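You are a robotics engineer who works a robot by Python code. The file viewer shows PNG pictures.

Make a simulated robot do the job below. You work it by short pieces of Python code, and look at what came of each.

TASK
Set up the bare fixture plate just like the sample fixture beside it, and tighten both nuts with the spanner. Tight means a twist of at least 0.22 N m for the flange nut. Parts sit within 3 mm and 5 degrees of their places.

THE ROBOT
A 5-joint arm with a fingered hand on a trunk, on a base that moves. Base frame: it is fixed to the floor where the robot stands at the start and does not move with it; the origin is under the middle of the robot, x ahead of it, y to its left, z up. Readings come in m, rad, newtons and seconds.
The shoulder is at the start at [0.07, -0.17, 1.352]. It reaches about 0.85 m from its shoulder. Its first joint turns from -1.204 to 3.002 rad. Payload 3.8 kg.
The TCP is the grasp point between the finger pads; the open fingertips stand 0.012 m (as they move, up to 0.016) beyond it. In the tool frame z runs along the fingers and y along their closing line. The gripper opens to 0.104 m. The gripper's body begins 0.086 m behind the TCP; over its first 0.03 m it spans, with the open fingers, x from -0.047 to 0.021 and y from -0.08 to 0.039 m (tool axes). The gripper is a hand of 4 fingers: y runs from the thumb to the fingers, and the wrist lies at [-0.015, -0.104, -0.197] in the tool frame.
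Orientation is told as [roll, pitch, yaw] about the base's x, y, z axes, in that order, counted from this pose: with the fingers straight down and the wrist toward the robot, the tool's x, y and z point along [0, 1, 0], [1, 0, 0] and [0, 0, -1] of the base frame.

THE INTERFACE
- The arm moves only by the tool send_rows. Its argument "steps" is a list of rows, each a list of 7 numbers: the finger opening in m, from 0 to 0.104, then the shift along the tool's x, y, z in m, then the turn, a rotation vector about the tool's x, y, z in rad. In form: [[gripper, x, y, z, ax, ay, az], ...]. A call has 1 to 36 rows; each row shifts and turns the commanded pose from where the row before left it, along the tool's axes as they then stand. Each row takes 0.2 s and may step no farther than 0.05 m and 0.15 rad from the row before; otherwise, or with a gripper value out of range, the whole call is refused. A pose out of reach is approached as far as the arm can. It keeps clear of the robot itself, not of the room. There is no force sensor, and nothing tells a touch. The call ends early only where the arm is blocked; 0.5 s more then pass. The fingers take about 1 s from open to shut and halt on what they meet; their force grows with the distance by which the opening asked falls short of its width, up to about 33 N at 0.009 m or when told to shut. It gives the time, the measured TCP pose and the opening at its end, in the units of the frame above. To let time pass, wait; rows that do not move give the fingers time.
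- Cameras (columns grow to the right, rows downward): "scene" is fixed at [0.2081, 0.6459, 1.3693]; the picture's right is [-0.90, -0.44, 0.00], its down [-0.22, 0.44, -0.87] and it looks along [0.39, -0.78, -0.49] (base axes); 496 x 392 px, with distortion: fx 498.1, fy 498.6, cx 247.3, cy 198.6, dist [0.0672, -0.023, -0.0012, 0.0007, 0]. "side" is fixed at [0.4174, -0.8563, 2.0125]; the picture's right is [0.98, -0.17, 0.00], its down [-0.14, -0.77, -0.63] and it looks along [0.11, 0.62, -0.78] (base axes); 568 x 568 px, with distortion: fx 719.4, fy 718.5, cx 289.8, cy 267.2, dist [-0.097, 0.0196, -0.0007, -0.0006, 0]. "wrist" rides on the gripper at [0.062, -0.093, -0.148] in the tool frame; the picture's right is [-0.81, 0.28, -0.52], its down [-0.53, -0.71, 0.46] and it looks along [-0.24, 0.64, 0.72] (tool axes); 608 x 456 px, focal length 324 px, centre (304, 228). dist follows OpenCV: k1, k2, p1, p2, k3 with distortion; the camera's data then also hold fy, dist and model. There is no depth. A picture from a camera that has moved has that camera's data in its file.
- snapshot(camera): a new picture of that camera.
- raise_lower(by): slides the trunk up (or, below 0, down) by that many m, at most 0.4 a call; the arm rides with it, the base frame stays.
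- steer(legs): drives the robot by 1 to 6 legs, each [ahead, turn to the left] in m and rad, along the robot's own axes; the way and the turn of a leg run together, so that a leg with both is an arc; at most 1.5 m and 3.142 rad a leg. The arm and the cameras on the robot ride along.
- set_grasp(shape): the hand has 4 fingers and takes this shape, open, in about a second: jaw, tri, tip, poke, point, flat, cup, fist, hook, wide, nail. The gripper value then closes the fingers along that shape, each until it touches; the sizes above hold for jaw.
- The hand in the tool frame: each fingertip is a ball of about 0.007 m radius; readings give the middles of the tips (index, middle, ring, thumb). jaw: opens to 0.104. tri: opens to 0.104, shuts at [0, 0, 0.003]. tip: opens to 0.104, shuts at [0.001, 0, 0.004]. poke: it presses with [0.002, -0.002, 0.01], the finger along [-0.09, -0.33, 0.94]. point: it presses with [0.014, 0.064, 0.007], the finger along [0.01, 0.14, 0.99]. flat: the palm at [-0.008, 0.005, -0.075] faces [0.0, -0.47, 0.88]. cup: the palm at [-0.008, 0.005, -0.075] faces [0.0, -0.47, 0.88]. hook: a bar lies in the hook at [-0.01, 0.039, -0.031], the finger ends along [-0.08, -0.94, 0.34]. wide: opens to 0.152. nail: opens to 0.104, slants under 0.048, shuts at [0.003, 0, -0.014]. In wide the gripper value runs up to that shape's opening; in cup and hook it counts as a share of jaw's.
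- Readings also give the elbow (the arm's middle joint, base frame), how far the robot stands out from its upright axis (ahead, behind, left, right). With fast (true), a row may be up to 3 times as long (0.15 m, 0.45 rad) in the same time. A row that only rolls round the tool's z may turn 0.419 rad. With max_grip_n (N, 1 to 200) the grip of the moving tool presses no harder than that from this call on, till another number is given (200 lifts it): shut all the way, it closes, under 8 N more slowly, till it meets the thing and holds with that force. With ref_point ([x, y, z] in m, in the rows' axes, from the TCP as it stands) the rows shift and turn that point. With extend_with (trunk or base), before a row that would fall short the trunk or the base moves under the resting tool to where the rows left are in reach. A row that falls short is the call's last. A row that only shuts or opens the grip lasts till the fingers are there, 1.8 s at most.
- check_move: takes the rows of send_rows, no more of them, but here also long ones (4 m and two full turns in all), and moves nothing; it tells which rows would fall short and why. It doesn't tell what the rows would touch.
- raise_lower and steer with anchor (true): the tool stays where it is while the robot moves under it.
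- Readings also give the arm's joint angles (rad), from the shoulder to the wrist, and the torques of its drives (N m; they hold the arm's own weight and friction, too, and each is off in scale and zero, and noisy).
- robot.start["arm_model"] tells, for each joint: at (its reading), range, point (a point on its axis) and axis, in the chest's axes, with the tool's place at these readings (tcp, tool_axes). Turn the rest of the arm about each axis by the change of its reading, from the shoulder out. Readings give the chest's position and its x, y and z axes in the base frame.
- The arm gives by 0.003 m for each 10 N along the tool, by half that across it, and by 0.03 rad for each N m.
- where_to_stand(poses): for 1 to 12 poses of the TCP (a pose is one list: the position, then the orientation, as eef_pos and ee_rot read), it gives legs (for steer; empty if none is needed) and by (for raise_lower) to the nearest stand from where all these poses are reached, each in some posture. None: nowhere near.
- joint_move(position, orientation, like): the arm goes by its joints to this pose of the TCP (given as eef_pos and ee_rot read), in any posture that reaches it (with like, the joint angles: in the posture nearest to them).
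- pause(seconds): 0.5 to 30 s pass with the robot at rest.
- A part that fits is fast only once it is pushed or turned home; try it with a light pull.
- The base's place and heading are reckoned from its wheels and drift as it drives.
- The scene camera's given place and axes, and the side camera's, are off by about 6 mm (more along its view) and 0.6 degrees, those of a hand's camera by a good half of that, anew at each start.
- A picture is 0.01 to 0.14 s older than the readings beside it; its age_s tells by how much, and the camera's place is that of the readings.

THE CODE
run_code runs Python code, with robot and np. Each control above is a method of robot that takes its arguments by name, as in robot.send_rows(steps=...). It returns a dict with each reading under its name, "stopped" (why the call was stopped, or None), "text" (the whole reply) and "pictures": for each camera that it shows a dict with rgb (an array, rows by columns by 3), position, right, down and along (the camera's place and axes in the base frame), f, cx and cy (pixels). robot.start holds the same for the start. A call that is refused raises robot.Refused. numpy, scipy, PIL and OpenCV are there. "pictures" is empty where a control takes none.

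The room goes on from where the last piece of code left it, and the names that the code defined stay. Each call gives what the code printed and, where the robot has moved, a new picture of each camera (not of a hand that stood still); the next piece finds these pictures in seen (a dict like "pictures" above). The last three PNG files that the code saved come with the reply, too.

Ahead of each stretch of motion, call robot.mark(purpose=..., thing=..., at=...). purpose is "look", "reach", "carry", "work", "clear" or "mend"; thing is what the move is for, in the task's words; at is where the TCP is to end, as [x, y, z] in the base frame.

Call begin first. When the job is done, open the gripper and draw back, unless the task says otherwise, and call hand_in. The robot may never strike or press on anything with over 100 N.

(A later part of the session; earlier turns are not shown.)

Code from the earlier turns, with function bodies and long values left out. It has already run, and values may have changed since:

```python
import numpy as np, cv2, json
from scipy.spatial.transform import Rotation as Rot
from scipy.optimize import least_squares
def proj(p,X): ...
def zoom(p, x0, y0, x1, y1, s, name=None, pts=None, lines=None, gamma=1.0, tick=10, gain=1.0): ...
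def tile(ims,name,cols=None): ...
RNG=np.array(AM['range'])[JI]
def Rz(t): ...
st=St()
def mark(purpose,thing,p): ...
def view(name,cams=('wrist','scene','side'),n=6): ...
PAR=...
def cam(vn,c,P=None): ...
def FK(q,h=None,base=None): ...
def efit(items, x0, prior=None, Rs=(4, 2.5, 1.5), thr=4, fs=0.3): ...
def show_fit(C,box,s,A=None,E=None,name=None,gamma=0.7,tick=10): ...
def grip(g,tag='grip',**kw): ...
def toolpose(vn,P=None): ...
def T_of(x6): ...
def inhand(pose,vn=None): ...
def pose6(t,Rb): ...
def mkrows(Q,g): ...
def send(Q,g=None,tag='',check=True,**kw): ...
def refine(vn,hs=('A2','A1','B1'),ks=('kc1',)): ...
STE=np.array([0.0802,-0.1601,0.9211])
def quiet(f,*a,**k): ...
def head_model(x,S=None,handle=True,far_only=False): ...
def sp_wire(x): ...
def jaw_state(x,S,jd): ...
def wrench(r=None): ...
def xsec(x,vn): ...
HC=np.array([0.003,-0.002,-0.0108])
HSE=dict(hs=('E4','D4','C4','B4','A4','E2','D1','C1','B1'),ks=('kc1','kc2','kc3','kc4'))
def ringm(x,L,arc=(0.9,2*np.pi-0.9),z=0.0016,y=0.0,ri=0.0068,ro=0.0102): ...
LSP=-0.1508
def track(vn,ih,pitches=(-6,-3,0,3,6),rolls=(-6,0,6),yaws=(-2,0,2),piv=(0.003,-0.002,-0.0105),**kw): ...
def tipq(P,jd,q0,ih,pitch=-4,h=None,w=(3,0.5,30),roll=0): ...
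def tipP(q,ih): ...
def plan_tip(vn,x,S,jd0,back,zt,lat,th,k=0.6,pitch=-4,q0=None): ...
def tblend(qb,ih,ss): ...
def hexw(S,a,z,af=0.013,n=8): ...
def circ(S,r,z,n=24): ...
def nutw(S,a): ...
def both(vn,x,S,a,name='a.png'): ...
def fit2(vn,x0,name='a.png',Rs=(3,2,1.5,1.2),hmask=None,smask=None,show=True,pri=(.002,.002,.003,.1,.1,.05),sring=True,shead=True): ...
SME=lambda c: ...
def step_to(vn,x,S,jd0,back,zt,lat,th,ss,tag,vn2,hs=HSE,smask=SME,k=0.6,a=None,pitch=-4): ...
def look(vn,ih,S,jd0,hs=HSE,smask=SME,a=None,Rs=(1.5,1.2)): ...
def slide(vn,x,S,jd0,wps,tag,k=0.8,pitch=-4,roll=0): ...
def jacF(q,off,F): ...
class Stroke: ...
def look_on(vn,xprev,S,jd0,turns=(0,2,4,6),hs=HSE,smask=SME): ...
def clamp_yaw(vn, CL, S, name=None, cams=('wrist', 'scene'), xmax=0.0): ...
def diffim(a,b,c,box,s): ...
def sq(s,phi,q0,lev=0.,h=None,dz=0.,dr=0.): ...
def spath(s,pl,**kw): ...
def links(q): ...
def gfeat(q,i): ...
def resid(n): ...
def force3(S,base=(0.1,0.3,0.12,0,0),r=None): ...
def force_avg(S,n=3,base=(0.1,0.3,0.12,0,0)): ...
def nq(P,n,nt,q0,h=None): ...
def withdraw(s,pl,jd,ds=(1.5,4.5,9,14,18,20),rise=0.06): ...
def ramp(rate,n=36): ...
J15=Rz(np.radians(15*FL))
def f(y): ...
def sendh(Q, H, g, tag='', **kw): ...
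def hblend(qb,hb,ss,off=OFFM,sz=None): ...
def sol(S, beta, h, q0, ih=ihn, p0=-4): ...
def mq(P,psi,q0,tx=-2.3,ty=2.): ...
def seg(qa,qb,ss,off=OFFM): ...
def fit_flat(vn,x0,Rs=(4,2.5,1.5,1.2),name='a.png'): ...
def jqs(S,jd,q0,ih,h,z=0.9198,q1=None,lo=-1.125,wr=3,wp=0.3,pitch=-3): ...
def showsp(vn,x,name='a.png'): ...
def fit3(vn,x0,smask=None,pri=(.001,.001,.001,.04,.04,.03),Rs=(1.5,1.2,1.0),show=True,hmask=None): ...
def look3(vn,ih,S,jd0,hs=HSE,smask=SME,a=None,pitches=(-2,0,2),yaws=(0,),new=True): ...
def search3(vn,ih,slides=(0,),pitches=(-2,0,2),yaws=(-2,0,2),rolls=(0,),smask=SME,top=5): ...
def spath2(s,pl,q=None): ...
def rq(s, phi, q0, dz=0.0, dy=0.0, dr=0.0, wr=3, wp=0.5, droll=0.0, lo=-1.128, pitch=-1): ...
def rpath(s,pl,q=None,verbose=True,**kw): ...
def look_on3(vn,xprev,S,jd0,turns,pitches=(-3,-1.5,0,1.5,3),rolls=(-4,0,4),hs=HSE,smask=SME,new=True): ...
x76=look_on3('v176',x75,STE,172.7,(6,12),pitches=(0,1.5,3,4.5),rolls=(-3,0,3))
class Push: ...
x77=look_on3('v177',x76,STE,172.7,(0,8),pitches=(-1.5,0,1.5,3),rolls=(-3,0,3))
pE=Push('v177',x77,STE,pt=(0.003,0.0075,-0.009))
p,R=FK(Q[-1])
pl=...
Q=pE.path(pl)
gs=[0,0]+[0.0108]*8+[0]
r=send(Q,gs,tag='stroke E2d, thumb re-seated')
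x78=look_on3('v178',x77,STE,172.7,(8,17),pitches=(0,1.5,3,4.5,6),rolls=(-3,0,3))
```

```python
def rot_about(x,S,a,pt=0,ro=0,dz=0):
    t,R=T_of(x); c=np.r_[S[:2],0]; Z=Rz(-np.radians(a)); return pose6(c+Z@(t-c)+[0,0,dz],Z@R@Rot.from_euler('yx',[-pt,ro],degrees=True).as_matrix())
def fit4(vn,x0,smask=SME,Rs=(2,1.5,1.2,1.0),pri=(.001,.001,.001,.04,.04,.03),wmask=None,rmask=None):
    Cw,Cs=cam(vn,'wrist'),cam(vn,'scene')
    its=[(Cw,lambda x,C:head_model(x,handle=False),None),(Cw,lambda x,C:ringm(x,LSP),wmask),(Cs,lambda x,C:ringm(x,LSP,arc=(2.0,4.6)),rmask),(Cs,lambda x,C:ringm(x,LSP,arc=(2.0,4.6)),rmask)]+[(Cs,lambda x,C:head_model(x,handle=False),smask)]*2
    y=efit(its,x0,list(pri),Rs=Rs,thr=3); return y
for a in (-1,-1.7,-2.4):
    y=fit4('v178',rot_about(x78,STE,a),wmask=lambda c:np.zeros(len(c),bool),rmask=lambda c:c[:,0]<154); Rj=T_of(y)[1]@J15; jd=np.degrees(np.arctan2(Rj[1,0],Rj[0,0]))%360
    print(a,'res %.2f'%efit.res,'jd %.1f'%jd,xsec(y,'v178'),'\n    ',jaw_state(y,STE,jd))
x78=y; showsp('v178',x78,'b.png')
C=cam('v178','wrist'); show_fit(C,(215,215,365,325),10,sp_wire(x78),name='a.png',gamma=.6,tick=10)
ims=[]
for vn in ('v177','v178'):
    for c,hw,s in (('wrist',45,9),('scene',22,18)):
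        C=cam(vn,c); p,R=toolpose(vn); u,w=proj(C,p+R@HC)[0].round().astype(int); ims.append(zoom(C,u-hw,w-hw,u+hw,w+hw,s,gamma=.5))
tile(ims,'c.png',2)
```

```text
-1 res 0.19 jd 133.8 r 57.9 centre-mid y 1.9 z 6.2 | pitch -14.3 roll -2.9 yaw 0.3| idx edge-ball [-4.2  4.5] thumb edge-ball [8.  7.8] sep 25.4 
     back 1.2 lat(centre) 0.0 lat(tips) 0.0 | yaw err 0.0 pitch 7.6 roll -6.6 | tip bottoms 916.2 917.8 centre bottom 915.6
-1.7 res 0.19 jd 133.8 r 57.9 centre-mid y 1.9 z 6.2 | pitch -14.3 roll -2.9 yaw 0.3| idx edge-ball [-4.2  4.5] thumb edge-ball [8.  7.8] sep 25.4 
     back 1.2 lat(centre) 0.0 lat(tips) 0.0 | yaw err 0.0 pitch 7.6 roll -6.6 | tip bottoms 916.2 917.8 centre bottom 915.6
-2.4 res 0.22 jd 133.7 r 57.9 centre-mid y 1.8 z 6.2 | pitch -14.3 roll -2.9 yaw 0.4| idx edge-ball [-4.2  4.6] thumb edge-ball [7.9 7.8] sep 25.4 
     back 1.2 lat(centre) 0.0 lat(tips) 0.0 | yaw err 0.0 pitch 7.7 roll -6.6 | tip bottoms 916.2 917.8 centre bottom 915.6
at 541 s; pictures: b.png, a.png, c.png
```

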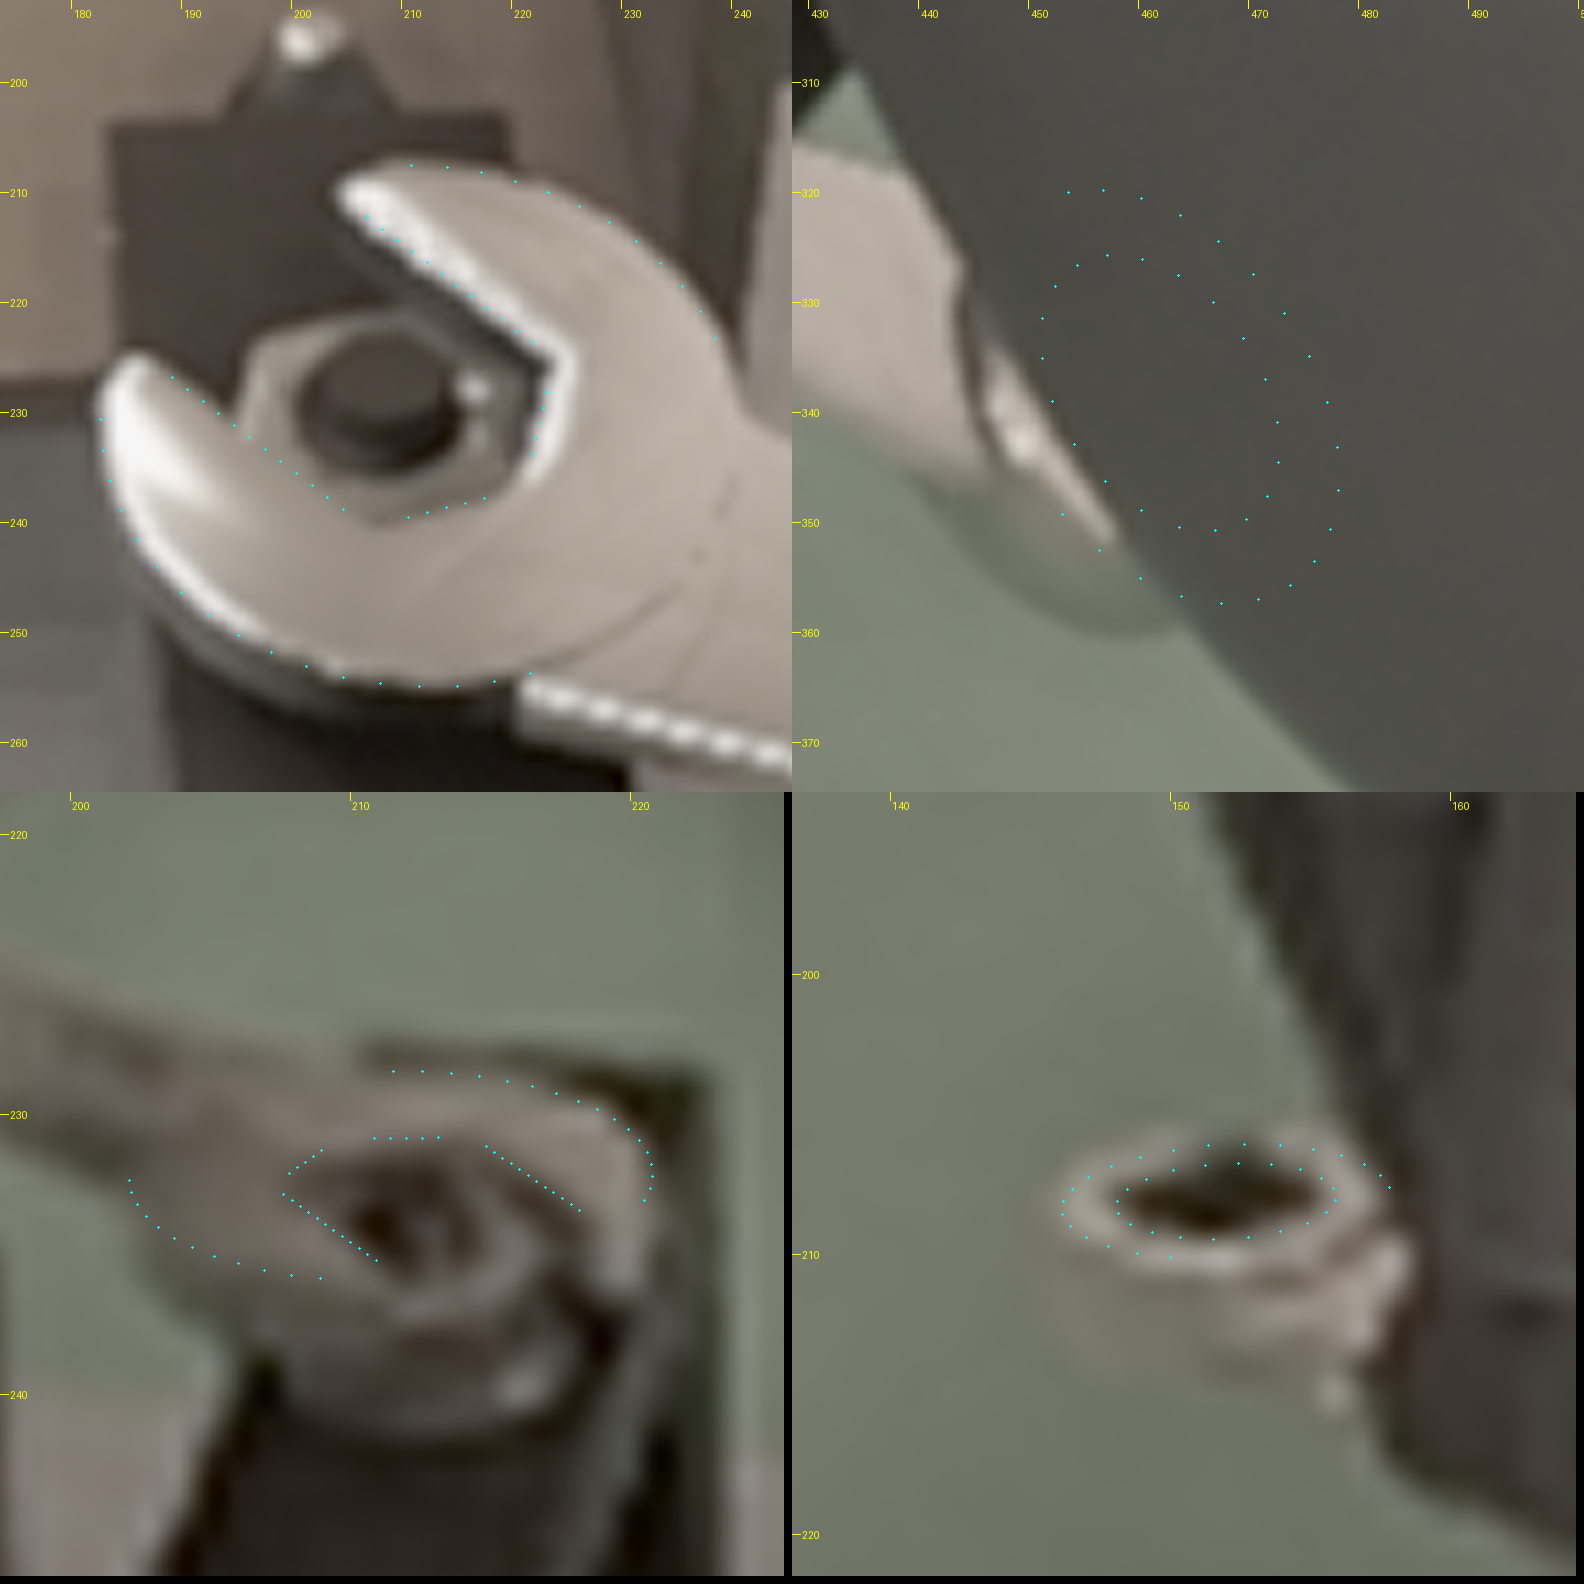

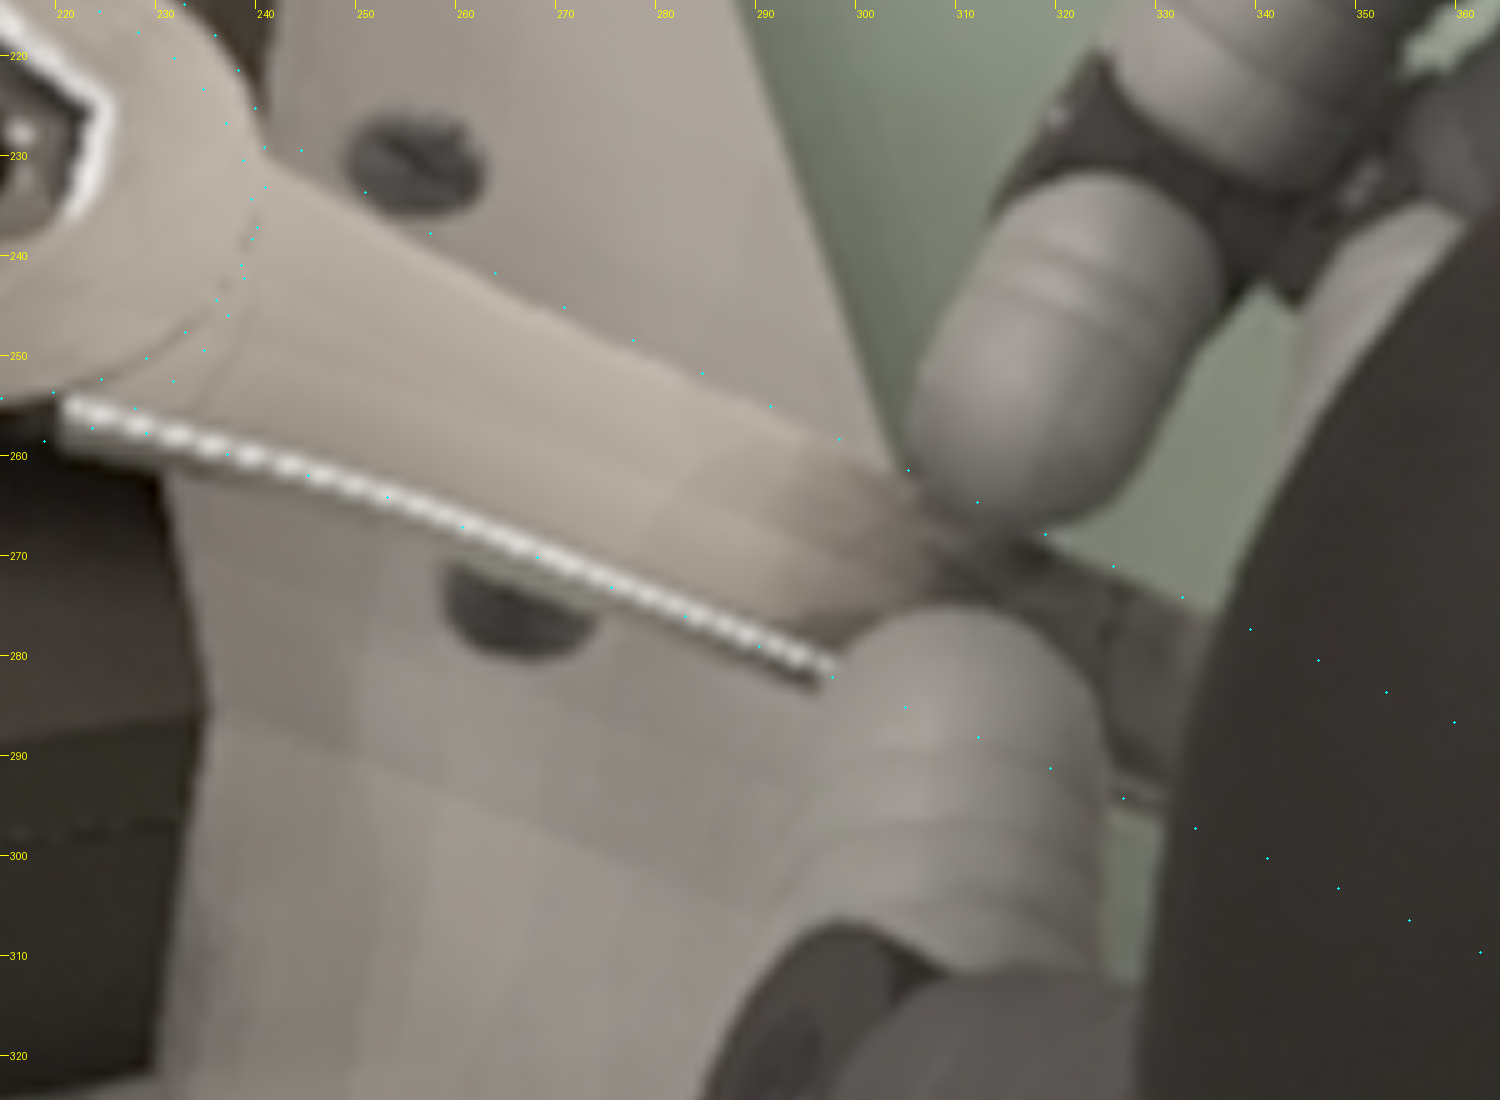

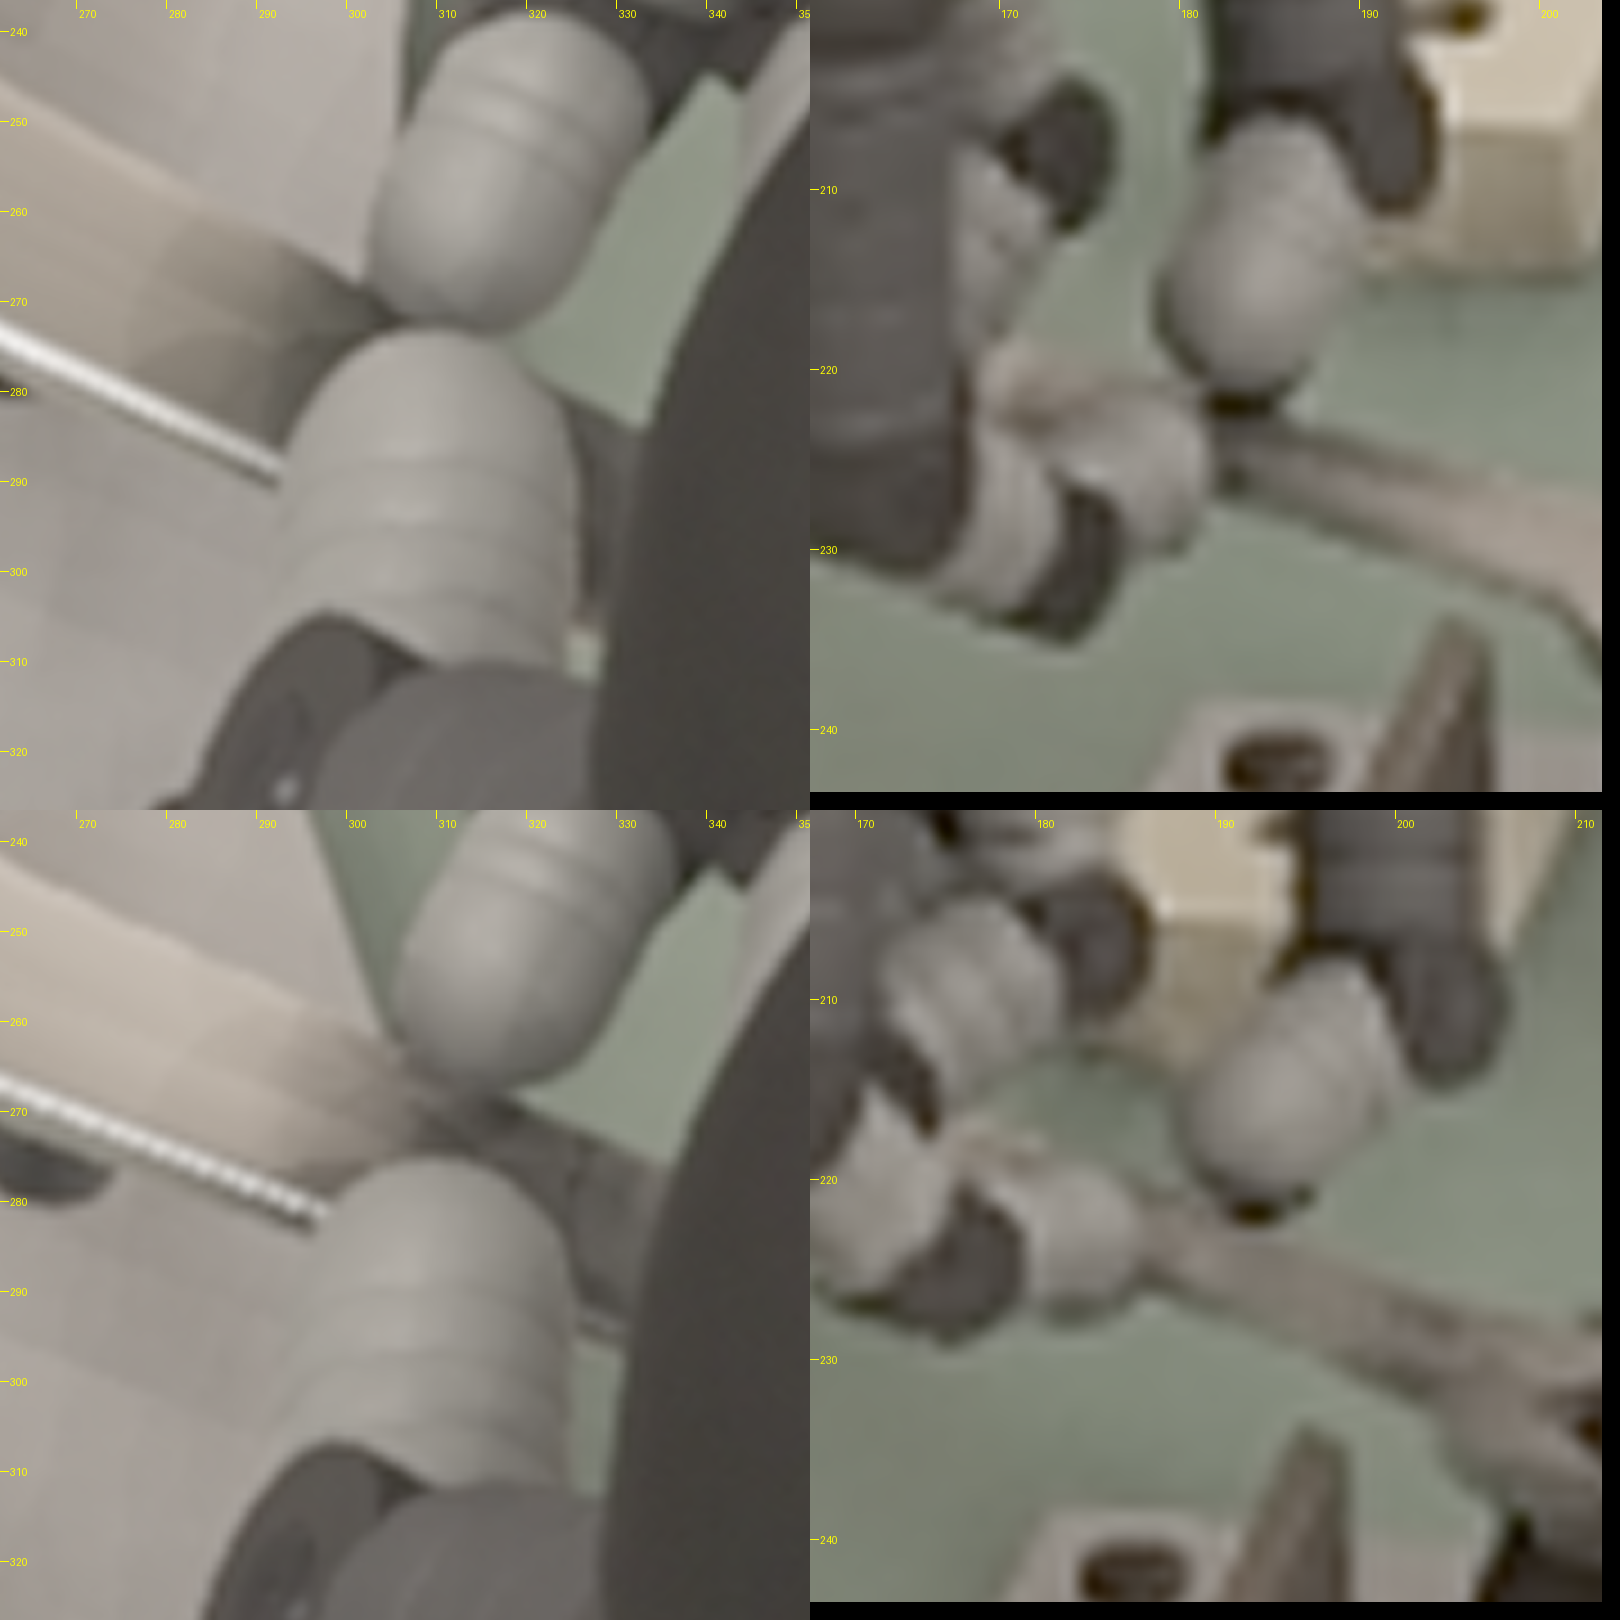

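```python
sE=Stroke('v178',x78,STE)
Q=rpath(sE,[(-1.5,0),(-3.3,0),(-4.8,0)],wp=0.3)
mark('clear','spanner off the flange nut at E3',FK(Q[-1])[0]+[0.015,-0.012,0.015])
r=send(Q,0.0,tag='unload E2'); print(r['fingertips'][0],r['fingertips'][3],r['opening'],wrench().round(2)); F=force3(STE)
def look_on4(vn,xprev,S,turns,pitches=(0,),rolls=(0,),smask=SME,hs=HSE,wmask=None,rmask=None,new=True,fl=None):
    if new: view(vn); quiet(refine,vn,**hs)
    print('D',PAR['D'+vn]); best=None
    for a in turns:
        for pt in pitches:
            for ro in rolls:
                y=fit4(vn,rot_about(xprev,S,a,pt,ro),smask=smask,wmask=wmask,rmask=rmask,Rs=(2,1.2)); sc=efit.res+0.003*(200-efit.n)
                if best is None or sc<best[0]: best=(sc,y)
    y=fit4(vn,best[1],smask=smask,wmask=wmask,rmask=rmask,Rs=(1.2,1.0)); Rj=T_of(y)[1]@J15; jd=np.degrees(np.arctan2(Rj[1,0],Rj[0,0]))%360
    print('res %.2f n %d'%(efit.res,efit.n),xsec(y,vn)); print('jaw dir %.1f'%jd,jaw_state(y,S,jd)); both(vn,y,S,jd-150+2.5 if fl is None else fl)
    Cw,Cs=cam(vn,'wrist'),cam(vn,'scene'); A=ringm(y,LSP)[0]; ims=[]
    for C,hw,s in ((Cw,40,7),(Cs,20,14)):
        u,w=proj(C,A).mean(0).astype(int); ims.append(show_fit(C,(u-hw,w-hw,u+hw,w+hw),s,A,gamma=.65))
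    tile(ims+[zoom(Cw,275,240,355,320,7,gamma=.6)],'b.png'); look_on4.jd=jd; return y
NONE=lambda c:np.zeros(len(c),bool)
x79=look_on4('v179',x78,STE,(-1,-2.5,-4),(-1,-3),(0,3),wmask=NONE,fl=46.3)
```

```text
(-1.5, 0) [-0.922  1.381  1.268  0.685  1.451] hand yaw 1.5 pitch,roll [ 6.9 -6.3] pinch z 917.3
(-3.3, 0) [-0.932  1.401  1.276  0.678  1.431] hand yaw 3.3 pitch,roll [ 5.6 -6.4] pinch z 918.6
(-4.8, 0) [-0.94   1.417  1.282  0.673  1.414] hand yaw 4.8 pitch,roll [ 4.5 -6.4] pinch z 919.7
[unload E2] t=542.1 stop=None eef=[0.6023, 0.0842, 0.9086] open=0.0119 dq=[-0.0013 -0.0003  0.0007 -0.0035  0.0012] chest=[0.0163, 0.005, 1.3603] odo=[0.0198, 0.0046, 1.198]
   reached-planned mm [-0.1 -0.6 -1.4]
[0.0031, 0.0139, -0.0133] [0.0031, -0.0116, -0.0158] 0.0119 [ 2.06  9.8  -0.88  0.4   0.09]
torque residual [-0.23  0.16 -0.06 -0.07  0.03] per N [-0.44 -0.27 -0.1   0.01 -0.01] -> push, outward, up [ 0.   0.2 -0. ] +- [1.  0.5 1. ] twist 0.00 Nm
D [-0.0001  0.0001 -0.0002  0.0014 -0.0021 -0.0024]
res 0.15 n 275 r 57.9 centre-mid y 2.3 z 5.9 | pitch -15.0 roll -5.2 yaw 1.8| idx edge-ball [-3.9  4.1] thumb edge-ball [8.4 7.8] sep 25.6
jaw dir 136.9 back 1.5 lat(centre) 0.4 lat(tips) 0.4 | yaw err 0.0 pitch 4.3 roll -8.5 | tip bottoms 915.3 917.3 centre bottom 915.5
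at 542 s; pictures: scene, wrist, side, a.png, b.png
```

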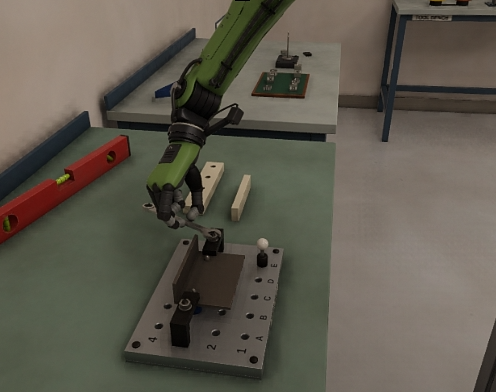

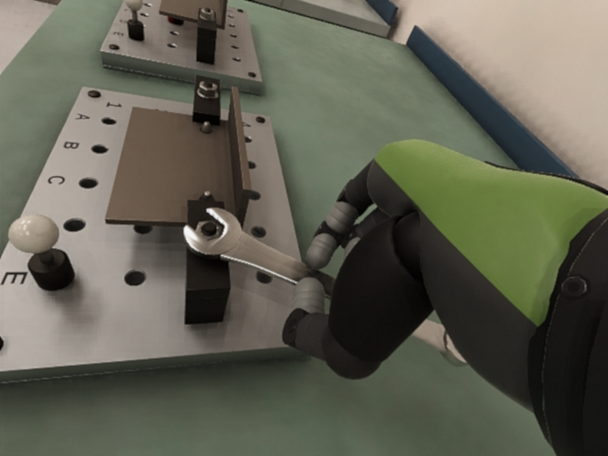

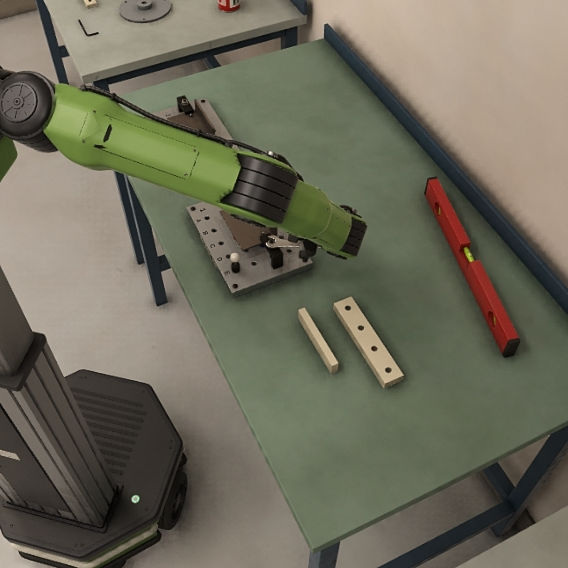

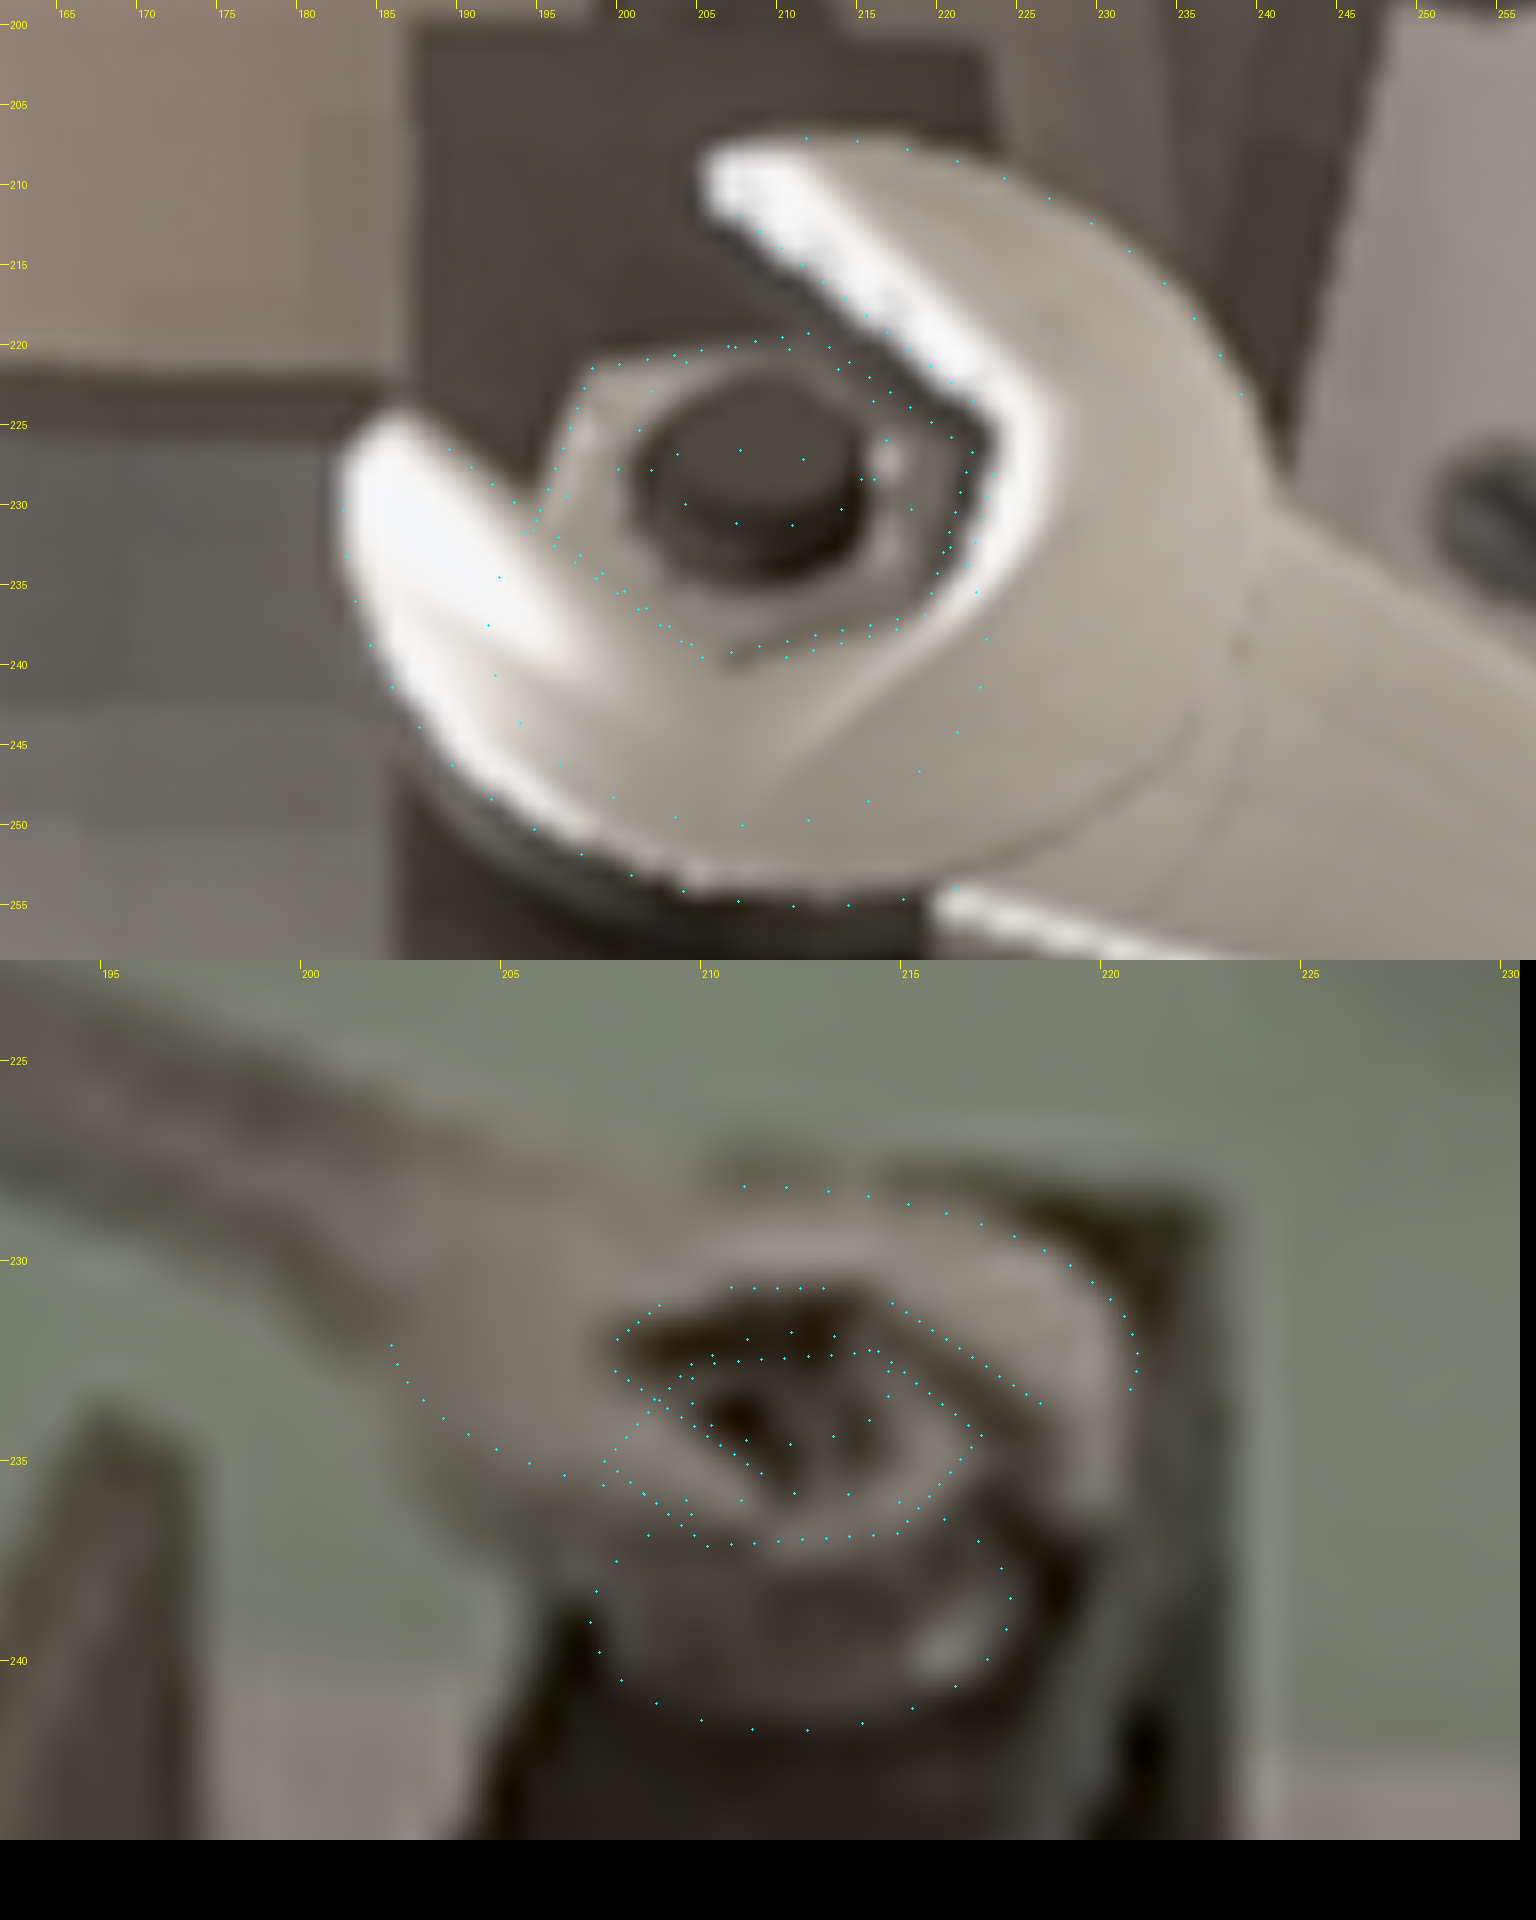

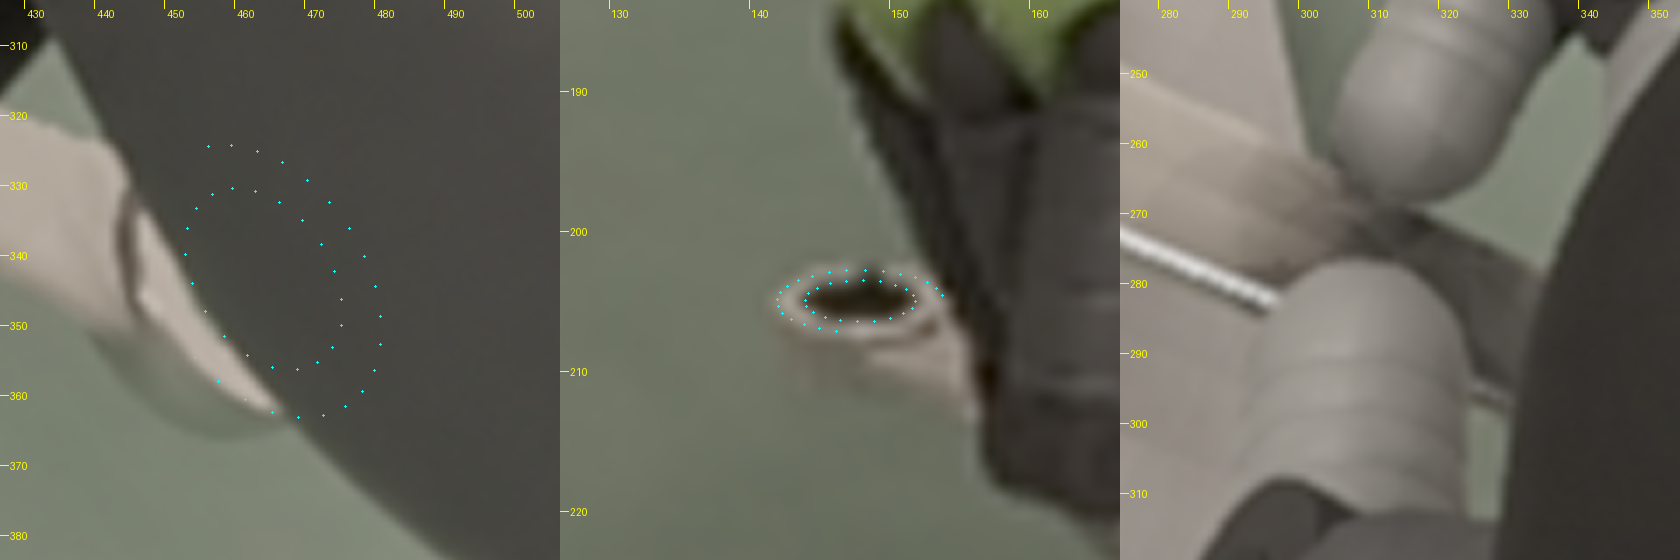

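```python
r=grip(0.0,'finish shutting',max_grip_n=5)
view('v180'); quiet(refine,'v180',**HSE)
ims=[]
for vn in ('v167','v169','v174','v178','v179','v180'):
    C=cam(vn,'wrist'); ims.append(zoom(C,285,245,340,305,10,gamma=.6))
tile(ims,'a.png',3)
```

```text
[finish shutting] t=542.4 stop=None eef=[0.6023, 0.0841, 0.9086] open=0.0119 dq=[-0.0013 -0.0003  0.0007 -0.0035  0.0012] chest=[0.0162, 0.0047, 1.3603] odo=[0.0198, 0.0046, 1.198]
[[0.0031, 0.0139, -0.0133], [-0.0084, -0.0032, -0.057], [-0.0248, -0.0046, -0.0636], [0.0031, -0.0116, -0.0158]]
at 542 s; pictures: scene, wrist, side, a.png
```

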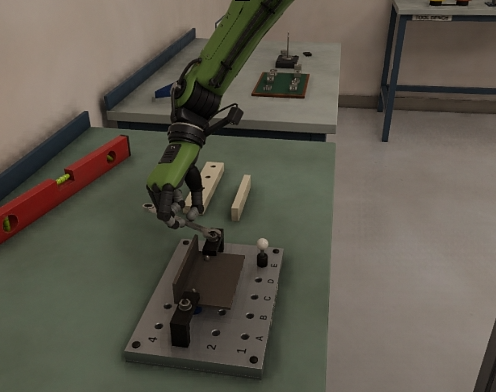

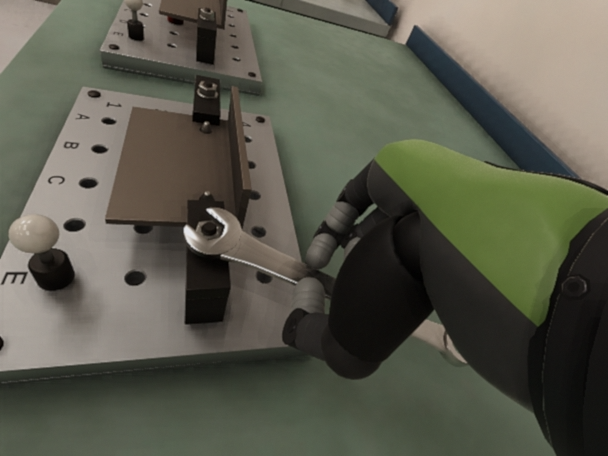

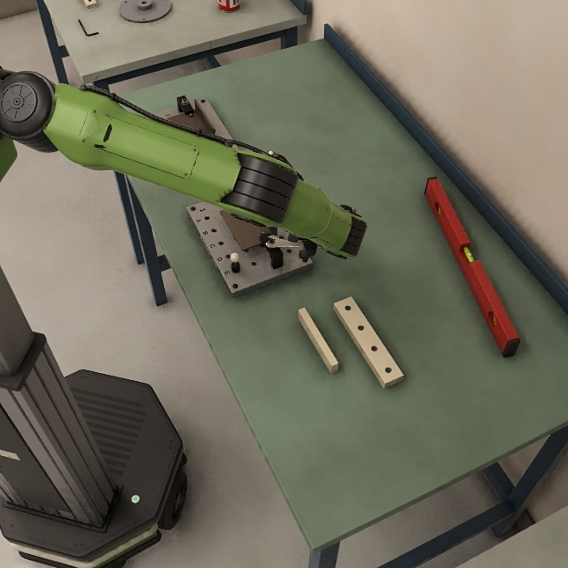

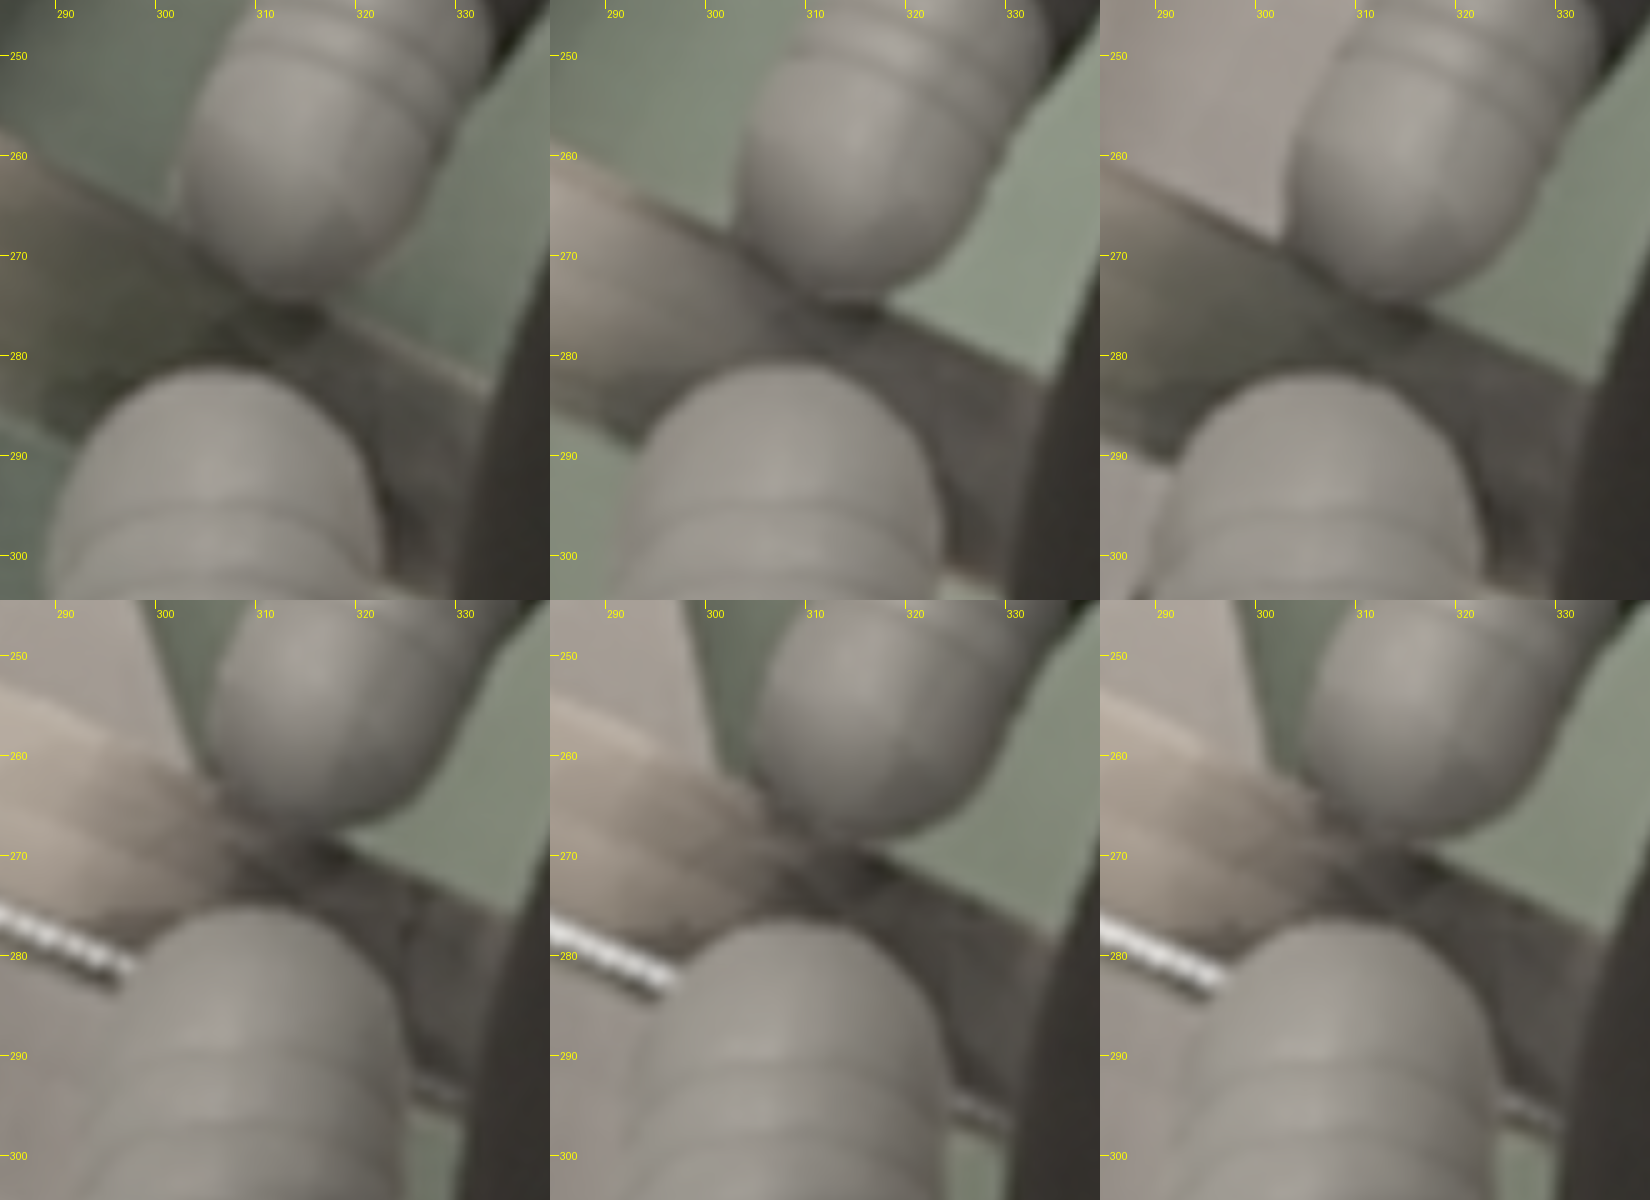

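```python
x80=fit4('v180',x79,wmask=NONE,Rs=(1.5,1.2,1.0)); print(xsec(x80,'v180')); ih=inhand(x80,'v180')
def offpath(ih,jd,wps,q=None,verbose=True,wr=3,wp=0.3,pitch=0,lo=-1.128):
    # head centre moved from where it is commanded now: (back along the jaw mm, up mm, yaw change, roll change)
    q=st.q if q is None else q; p,R=FK(q); t0=p+R@ih[0]; M0=R@ih[1]@J15; y0=np.arctan2(M0[1,0],M0[0,0]); r0=np.degrees(np.arcsin(M0[2,1])); e=np.array([np.cos(np.radians(jd)),np.sin(np.radians(jd)),0]); Q=[]
    for b,u,dy,dr in wps:
        q,a=solve_head(t0-e*b/1000+[0,0,u/1000],np.degrees(y0)+dy,q,ih,r0+dr,pitch,wr=wr,wp=wp,lo=lo); Q.append(q)
        if verbose: print((b,u,dy,dr),q.round(3),a.round(1))
    return np.array(Q)
def solve_head(T,jd,q0,ih,roll=0,pitch=0,h=None,wr=3,wp=0.3,lo=-1.128,wy=10):
    def ang(q):
        p,R=FK(q,h); M=R@ih[1]@J15; return p+R@ih[0],np.degrees([(np.arctan2(M[1,0],M[0,0])-np.radians(jd)+np.pi)%(2*np.pi)-np.pi,np.arcsin(M[2,0]),np.arcsin(M[2,1])])
    def f(q): t,a=ang(q); return np.r_[(t-T)*3000,a[0]*wy,(a[1]-pitch)*wp*0.1,(a[2]-roll)*wr*0.1]
    L=RNG[:,0]+.02; L[0]=lo; q=least_squares(f,np.clip(q0,L+1e-4,RNG[:,1]-.03),bounds=(L,RNG[:,1]-.02),xtol=1e-11,ftol=1e-11).x; return q,ang(q)[1]
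Q=offpath(ih,136.6,[(1.5,0.3,0,0),(4.5,1.0,0,0),(9,2.2,0,0),(14,4.5,0,0),(18,9,0.5,0.5),(20.5,15,2,1.5),(21.5,20,3.5,2.5),(22,22,4,3)])
r=send(Q,0.0,tag='off nut E'); print(r['fingertips'][0],r['fingertips'][3],r['opening'],wrench().round(2))
view('v181'); quiet(refine,'v181',**HSE); x81=search3('v181',ih,slides=(0,2,4),pitches=(-3,0,3,6),yaws=(-2,0,2),rolls=(-8,0,8),smask=None); showsp('v181',x81); print(jaw_state(x81,STE,136.6))
```

```text
r 57.9 centre-mid y 2.4 z 5.9 | pitch -14.9 roll -5.3 yaw 1.7| idx edge-ball [-3.8  4.1] thumb edge-ball [8.6 7.8] sep 25.6
(1.5, 0.3, 0, 0) [-0.94   1.418  1.278  0.677  1.414] [ 0.   4.5 -8.5]
(4.5, 1.0, 0, 0) [-0.94   1.42   1.268  0.684  1.414] [ 0.   4.3 -8.5]
(9, 2.2, 0, 0) [-0.939  1.423  1.254  0.695  1.415] [ 0.   4.1 -8.5]
(14, 4.5, 0, 0) [-0.938  1.426  1.236  0.713  1.418] [ 0.   4.1 -8.5]
(18, 9, 0.5, 0.5) [-0.944  1.442  1.219  0.738  1.428] [ 0.   4.2 -8. ]
(20.5, 15, 2, 1.5) [-0.959  1.474  1.207  0.763  1.438] [ 0.   4.1 -7. ]
(21.5, 20, 3.5, 2.5) [-0.975  1.504  1.201  0.784  1.445] [ 0.  4. -6.]
(22, 22, 4, 3) [-0.982  1.517  1.198  0.792  1.451] [ 0.   4.  -5.5]
[off nut E] t=545.2 stop=None eef=[0.6223, 0.0777, 0.9282] open=0.0 dq=[-0.0022  0.0003 -0.0007 -0.0007 -0.0015] chest=[0.0148, 0.0043, 1.3587] odo=[0.0198, 0.0046, 1.198]
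   reached-planned mm [-0.1 -1.  -2.1]
[0.004, 0.0056, -0.0138] [0.0023, -0.0064, -0.016] 0.0 [ 3.33  8.99 -1.87  0.4   0.06]
v181 res 0.33 n 167 [ 0.0976 -0.1719  0.9469]
   r 59.3 centre-mid y 5.9 z 7.0 | pitch -9.7 roll -24.0 yaw 6.3| idx edge-ball [5.9 3.2] thumb edge-ball [ 5.9 10.8] sep 12.3
back 19.9 lat(centre) -4.8 lat(tips) -4.6 | yaw err 1.0 pitch 13.2 roll -20.6 | tip bottoms 941.7 946.4 centre bottom 941.7
at 545 s; pictures: scene, wrist, side, a.png
```

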